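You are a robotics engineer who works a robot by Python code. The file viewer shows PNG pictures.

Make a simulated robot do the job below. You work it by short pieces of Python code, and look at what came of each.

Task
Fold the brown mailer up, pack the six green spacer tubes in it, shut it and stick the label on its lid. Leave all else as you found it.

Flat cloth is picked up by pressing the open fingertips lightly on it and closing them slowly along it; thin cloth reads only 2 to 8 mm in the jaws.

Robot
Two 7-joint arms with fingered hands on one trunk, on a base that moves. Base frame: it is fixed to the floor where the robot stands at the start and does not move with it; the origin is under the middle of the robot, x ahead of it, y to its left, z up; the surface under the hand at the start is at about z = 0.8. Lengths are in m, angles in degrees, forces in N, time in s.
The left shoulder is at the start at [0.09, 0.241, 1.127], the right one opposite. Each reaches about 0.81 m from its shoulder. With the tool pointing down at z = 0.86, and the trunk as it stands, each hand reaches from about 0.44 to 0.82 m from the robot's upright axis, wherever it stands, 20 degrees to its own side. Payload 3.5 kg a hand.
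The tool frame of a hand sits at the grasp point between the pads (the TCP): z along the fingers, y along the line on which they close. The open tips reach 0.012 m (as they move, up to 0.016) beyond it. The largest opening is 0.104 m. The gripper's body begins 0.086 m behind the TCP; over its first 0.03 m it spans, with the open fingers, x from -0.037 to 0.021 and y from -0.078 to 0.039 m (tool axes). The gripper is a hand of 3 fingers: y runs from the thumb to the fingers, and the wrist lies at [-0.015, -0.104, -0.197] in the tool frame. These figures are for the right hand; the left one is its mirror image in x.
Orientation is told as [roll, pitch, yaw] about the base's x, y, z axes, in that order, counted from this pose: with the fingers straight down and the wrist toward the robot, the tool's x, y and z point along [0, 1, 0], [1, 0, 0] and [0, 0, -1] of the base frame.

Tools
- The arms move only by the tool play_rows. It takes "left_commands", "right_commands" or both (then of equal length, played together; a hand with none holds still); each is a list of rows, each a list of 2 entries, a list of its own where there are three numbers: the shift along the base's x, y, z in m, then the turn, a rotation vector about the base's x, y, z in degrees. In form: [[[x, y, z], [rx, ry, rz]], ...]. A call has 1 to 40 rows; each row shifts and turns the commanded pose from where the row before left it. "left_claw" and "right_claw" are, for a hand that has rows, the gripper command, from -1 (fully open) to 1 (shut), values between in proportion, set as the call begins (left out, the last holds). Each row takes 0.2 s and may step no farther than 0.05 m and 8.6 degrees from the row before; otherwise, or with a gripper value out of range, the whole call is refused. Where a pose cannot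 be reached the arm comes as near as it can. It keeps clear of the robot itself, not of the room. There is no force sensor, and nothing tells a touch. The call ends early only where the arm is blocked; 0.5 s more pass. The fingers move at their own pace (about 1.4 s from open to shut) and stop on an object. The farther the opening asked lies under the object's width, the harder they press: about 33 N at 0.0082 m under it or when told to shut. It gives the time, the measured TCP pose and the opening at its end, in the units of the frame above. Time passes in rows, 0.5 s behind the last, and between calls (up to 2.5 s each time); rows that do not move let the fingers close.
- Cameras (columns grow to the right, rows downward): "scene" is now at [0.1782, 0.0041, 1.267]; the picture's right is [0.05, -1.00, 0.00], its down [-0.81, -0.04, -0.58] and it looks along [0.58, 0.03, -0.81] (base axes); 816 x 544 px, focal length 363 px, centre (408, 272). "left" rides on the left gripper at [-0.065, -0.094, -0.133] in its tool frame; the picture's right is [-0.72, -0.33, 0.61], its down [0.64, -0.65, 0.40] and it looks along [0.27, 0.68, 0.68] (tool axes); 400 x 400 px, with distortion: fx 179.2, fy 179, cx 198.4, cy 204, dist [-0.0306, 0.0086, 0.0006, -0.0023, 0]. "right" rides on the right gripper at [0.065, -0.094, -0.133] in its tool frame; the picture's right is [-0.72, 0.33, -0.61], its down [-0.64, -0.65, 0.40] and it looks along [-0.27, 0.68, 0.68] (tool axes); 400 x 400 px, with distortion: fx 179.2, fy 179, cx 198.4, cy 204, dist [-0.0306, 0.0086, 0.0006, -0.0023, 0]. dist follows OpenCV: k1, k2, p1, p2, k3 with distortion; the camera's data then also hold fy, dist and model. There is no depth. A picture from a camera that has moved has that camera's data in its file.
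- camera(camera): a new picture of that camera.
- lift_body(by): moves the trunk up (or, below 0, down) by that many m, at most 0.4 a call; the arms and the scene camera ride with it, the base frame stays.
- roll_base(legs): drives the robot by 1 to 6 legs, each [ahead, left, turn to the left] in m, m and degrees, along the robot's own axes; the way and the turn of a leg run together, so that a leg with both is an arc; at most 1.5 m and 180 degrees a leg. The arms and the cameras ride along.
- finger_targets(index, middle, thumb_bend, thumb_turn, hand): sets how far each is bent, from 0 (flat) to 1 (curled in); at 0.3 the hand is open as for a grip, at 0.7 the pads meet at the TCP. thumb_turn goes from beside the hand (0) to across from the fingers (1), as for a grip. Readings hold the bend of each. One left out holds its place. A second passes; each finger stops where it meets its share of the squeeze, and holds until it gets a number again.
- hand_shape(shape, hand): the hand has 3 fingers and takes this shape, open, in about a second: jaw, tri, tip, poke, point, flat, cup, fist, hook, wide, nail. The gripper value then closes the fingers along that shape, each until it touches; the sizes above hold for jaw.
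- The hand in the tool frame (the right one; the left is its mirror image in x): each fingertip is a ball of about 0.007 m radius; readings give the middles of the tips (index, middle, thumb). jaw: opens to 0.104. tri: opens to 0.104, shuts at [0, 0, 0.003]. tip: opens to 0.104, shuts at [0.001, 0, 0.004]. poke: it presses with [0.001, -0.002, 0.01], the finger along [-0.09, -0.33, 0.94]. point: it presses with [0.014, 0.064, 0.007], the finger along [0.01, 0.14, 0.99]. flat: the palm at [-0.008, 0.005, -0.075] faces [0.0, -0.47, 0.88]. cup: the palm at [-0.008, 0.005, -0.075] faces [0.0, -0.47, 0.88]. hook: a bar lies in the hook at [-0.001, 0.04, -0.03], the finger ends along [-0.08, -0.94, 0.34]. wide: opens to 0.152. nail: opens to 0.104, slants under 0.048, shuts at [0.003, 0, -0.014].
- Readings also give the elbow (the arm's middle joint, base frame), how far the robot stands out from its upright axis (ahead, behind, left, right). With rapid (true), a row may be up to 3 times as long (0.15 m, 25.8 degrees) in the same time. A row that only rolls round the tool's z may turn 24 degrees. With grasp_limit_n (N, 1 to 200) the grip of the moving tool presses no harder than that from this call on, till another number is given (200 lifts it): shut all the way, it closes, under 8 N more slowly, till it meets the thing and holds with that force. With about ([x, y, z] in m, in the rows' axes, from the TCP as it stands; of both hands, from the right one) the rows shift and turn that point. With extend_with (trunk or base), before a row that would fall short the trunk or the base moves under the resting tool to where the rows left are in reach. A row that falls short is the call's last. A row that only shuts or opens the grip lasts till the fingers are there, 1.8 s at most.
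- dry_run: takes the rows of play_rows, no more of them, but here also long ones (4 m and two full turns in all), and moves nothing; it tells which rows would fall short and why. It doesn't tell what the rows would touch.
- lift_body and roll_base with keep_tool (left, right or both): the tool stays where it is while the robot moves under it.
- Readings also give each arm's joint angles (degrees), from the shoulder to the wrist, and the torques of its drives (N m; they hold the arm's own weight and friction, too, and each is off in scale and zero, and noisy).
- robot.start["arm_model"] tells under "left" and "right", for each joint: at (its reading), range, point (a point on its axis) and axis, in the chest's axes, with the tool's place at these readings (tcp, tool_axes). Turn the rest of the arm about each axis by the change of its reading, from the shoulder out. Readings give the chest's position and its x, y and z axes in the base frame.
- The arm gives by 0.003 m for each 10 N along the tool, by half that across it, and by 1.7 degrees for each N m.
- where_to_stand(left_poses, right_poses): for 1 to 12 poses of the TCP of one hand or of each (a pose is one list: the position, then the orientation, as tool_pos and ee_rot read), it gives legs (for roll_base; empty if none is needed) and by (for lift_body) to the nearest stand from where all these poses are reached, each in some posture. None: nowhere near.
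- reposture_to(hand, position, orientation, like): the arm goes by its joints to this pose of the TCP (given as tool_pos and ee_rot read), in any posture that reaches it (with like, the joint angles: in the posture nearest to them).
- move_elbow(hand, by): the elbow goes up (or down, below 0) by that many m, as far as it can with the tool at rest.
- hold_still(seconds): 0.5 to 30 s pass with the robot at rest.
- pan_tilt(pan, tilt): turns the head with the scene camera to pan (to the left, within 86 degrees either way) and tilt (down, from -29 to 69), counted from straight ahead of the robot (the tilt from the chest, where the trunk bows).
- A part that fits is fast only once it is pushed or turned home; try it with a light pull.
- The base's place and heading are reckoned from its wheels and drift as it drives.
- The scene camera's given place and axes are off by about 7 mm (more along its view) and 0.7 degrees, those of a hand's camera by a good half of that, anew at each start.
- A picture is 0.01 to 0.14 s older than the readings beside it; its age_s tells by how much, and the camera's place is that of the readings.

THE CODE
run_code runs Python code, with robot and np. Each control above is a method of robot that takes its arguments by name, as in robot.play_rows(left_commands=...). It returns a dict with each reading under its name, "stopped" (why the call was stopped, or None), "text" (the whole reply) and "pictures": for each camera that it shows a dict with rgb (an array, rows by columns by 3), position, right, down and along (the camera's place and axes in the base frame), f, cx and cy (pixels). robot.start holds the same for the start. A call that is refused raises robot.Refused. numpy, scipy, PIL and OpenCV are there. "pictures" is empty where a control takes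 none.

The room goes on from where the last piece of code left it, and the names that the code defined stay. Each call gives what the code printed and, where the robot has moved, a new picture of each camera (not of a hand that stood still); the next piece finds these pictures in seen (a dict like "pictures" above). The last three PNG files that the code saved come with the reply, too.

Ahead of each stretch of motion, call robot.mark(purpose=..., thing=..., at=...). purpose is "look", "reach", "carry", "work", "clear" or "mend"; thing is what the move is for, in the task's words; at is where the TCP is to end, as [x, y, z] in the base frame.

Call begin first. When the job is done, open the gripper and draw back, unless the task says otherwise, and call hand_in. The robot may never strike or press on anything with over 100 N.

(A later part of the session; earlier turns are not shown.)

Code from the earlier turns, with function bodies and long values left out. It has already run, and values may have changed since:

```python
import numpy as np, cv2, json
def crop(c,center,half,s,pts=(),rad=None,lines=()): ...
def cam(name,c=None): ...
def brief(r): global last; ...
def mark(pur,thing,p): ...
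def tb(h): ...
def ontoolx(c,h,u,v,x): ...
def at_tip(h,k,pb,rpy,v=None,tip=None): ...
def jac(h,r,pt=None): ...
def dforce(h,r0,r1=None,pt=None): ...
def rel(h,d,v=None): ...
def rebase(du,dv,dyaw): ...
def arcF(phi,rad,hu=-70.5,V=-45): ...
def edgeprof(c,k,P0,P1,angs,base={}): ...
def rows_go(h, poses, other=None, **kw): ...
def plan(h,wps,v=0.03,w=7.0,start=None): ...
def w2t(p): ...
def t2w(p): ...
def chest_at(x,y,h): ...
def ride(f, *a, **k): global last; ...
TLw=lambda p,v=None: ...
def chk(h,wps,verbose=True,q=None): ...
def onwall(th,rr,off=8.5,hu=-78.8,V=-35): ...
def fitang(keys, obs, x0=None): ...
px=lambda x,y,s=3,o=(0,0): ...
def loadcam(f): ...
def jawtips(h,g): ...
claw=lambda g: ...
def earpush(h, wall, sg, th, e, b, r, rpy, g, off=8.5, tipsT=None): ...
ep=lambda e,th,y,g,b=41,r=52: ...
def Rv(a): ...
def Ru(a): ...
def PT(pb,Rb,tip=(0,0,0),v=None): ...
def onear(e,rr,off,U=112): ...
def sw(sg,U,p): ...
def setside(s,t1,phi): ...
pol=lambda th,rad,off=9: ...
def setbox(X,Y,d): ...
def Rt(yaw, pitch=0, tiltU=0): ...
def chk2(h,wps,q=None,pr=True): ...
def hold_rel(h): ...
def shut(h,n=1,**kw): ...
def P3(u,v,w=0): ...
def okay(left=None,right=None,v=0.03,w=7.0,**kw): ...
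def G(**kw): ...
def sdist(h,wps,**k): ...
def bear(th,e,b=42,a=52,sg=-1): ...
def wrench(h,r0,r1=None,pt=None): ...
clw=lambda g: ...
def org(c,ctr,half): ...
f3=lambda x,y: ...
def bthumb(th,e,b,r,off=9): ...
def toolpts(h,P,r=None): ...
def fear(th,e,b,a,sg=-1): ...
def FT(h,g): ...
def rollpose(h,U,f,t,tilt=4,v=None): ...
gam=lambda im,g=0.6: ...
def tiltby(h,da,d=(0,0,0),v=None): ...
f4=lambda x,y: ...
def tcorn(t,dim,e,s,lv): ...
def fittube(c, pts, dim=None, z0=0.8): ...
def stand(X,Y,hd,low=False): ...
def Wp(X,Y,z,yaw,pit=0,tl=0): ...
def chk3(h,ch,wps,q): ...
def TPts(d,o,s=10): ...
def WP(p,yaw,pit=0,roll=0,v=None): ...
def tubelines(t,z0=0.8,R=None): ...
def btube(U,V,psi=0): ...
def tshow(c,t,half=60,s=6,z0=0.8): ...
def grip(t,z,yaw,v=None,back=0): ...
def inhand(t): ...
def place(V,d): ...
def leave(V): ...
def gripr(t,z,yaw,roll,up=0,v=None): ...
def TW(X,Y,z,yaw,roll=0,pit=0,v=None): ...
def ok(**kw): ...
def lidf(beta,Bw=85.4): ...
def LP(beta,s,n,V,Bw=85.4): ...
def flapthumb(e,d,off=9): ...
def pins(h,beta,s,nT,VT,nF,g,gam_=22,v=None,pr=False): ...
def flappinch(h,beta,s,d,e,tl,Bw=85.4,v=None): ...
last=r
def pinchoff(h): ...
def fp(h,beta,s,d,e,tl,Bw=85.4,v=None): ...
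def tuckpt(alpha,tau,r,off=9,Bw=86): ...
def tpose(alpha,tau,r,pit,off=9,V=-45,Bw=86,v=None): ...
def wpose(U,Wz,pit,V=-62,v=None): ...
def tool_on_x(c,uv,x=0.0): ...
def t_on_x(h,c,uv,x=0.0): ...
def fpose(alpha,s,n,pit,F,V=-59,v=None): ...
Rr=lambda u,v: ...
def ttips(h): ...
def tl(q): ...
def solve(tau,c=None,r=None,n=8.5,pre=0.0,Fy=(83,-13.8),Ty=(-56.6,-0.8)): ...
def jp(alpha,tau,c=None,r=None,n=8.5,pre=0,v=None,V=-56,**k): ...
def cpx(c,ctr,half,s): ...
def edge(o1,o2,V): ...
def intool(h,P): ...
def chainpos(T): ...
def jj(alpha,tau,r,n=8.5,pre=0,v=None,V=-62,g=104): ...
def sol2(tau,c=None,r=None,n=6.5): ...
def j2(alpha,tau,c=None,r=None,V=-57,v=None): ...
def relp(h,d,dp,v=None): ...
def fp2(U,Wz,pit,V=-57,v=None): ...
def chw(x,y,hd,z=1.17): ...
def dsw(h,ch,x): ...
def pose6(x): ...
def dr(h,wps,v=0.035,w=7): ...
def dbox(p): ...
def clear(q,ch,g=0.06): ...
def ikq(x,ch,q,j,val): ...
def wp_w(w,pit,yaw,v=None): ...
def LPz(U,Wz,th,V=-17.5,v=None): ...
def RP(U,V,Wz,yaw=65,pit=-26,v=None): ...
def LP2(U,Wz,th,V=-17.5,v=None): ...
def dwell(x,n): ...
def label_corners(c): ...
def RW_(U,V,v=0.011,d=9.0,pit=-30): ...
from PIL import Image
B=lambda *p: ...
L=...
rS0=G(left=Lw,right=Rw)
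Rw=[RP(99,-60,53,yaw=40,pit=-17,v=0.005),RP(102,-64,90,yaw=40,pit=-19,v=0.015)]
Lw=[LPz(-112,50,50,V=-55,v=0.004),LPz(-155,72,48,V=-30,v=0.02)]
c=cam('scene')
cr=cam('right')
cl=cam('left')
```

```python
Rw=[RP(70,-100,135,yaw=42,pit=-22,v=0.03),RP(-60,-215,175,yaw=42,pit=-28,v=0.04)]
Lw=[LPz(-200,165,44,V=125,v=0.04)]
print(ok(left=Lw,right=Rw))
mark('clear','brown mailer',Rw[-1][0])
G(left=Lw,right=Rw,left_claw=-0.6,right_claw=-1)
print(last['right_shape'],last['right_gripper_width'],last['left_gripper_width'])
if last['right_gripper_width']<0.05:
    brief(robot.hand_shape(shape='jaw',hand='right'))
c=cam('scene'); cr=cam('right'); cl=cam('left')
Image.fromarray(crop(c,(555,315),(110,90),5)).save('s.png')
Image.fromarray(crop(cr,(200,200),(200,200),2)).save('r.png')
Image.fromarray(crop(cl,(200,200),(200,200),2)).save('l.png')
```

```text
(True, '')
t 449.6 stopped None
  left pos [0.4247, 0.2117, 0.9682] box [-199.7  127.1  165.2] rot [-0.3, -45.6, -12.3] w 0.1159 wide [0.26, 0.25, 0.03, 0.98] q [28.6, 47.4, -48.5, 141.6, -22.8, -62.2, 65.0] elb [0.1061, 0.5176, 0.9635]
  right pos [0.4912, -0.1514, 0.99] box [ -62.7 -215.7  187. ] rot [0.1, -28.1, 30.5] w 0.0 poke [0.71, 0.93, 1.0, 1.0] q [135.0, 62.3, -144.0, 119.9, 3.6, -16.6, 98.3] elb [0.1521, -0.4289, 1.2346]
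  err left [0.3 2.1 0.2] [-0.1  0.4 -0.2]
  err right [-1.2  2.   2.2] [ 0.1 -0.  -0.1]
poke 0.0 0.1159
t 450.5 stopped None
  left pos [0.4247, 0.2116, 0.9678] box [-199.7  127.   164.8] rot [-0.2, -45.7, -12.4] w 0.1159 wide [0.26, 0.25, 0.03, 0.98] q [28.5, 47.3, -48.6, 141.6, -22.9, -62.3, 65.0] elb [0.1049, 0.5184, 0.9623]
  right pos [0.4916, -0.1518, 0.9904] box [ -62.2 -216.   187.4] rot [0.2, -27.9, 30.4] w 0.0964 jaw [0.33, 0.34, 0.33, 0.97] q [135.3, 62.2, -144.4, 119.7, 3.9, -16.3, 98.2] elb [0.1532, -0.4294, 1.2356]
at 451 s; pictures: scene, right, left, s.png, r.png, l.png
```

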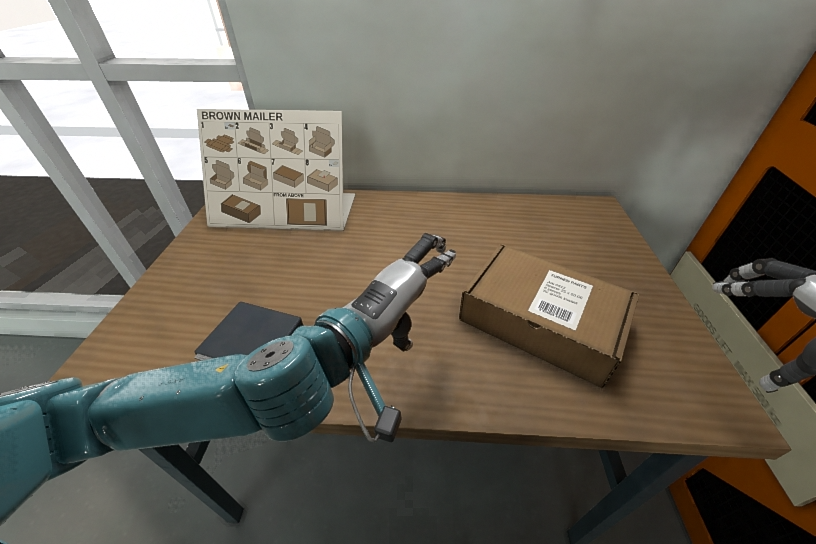

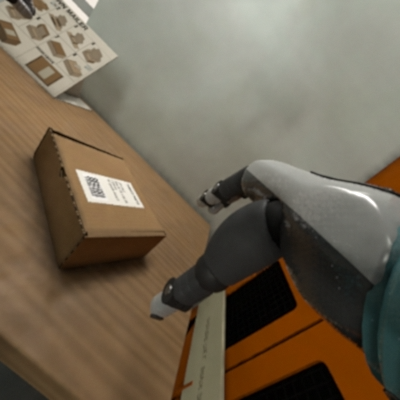

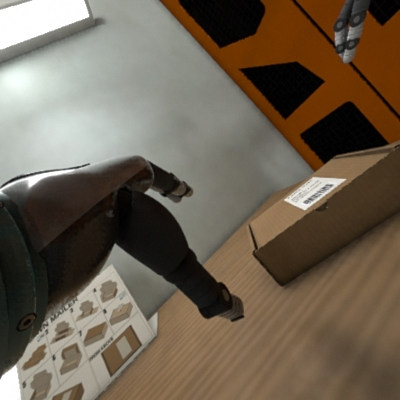

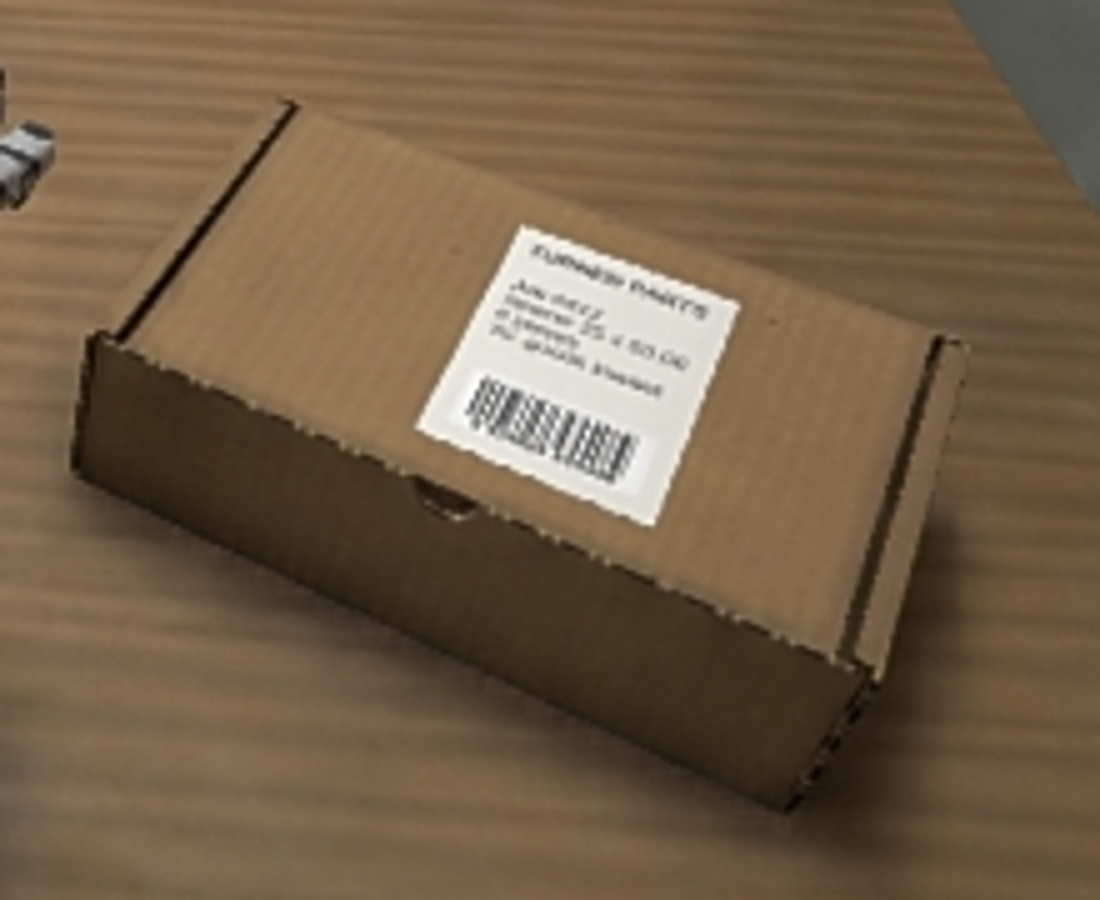

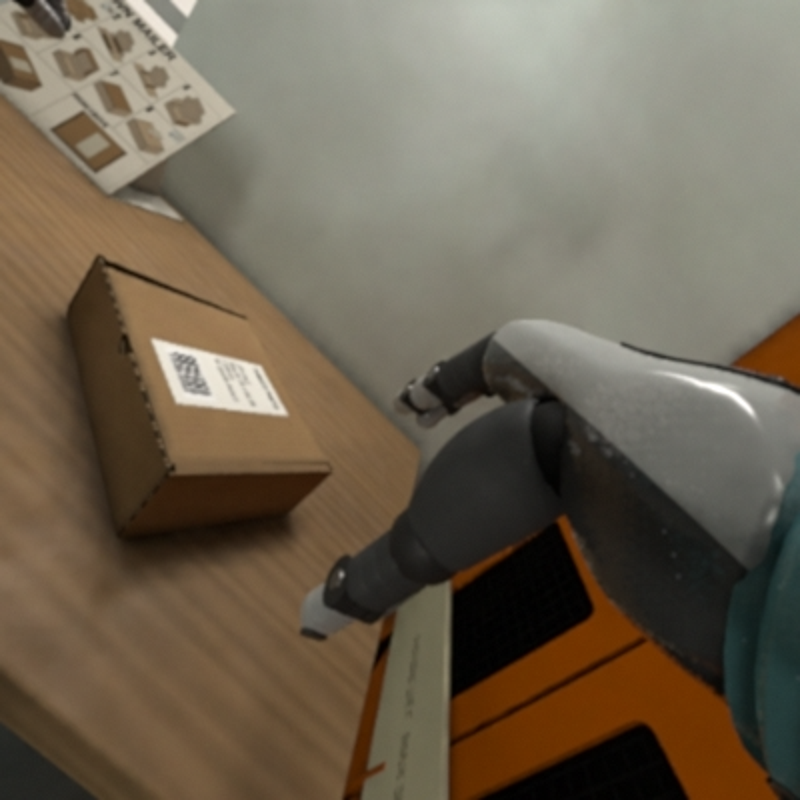

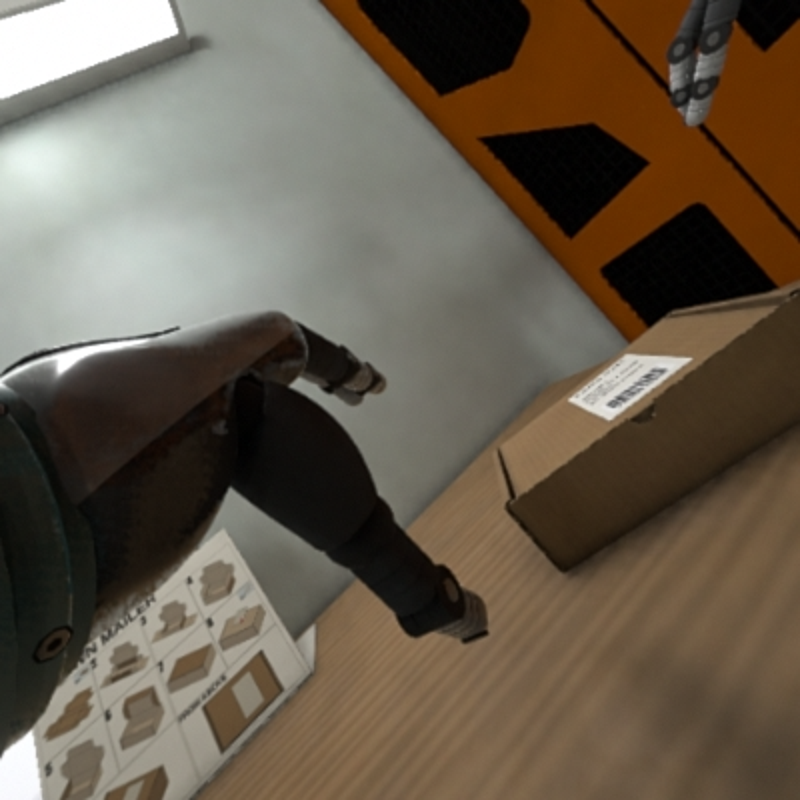

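```python
robot.hold_still(seconds=2)
c2=cam('scene')
a=c['rgb'][230:400,445:650].astype(float);b=c2['rgb'][230:400,445:650].astype(float)
d=np.abs(cv2.GaussianBlur(a-b,(3,3),0)).mean(2);print(d.mean().round(2),d.max().round(1))
print(cv2.phaseCorrelate(a.mean(2)[30:110,80:160],b.mean(2)[30:110,80:160]))
Image.fromarray(crop(c2,(555,315),(110,90),5)).save('s.png')
```

```text
0.64 14.8
((0.009953485043588728, -0.0003198811890001707), 0.9956934673480973)
at 453 s; pictures: scene, s.png
```

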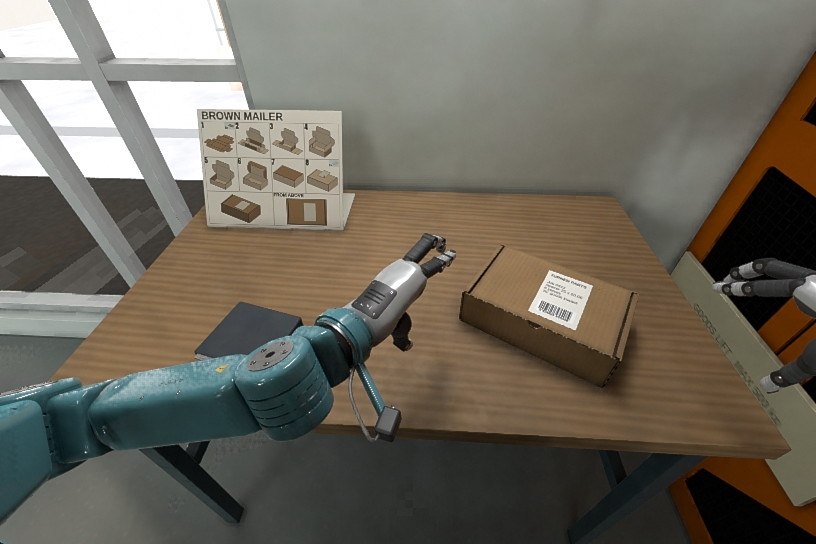

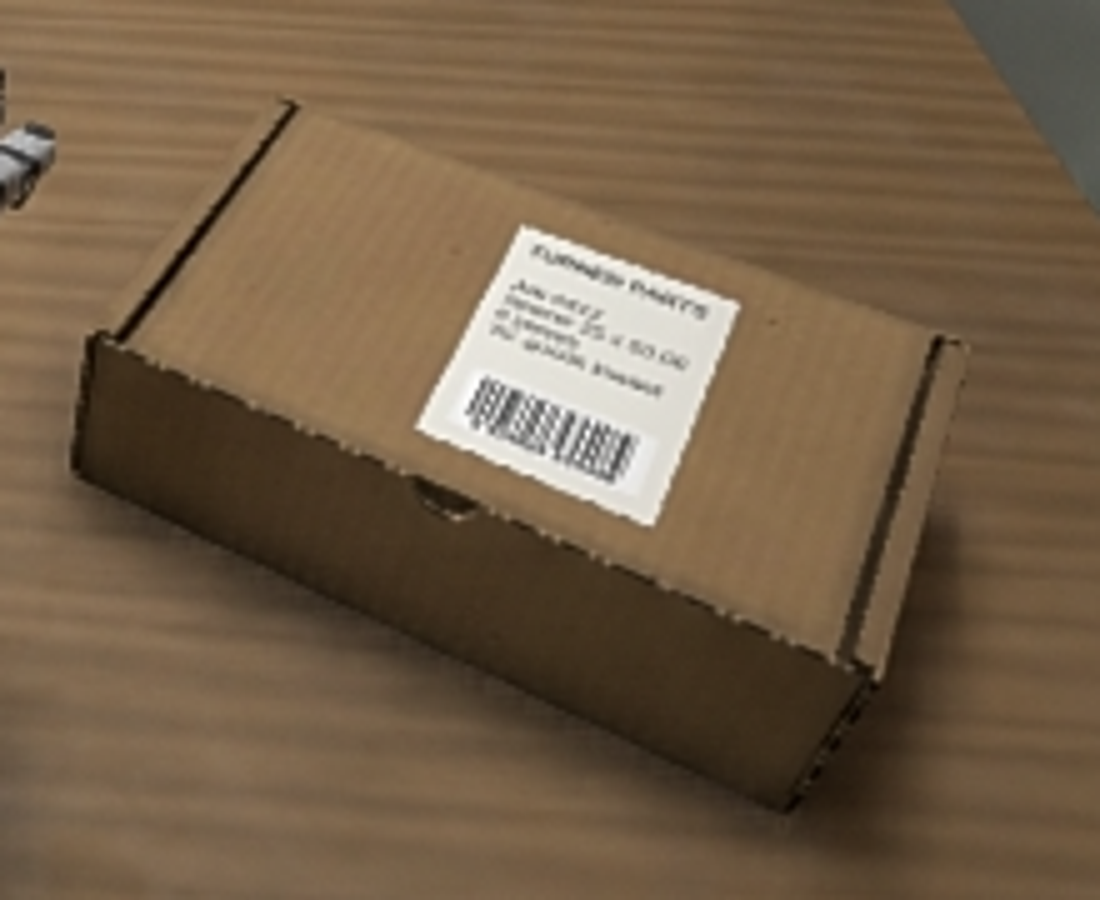

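Request:
hand_in()

```text
Handed in.
```

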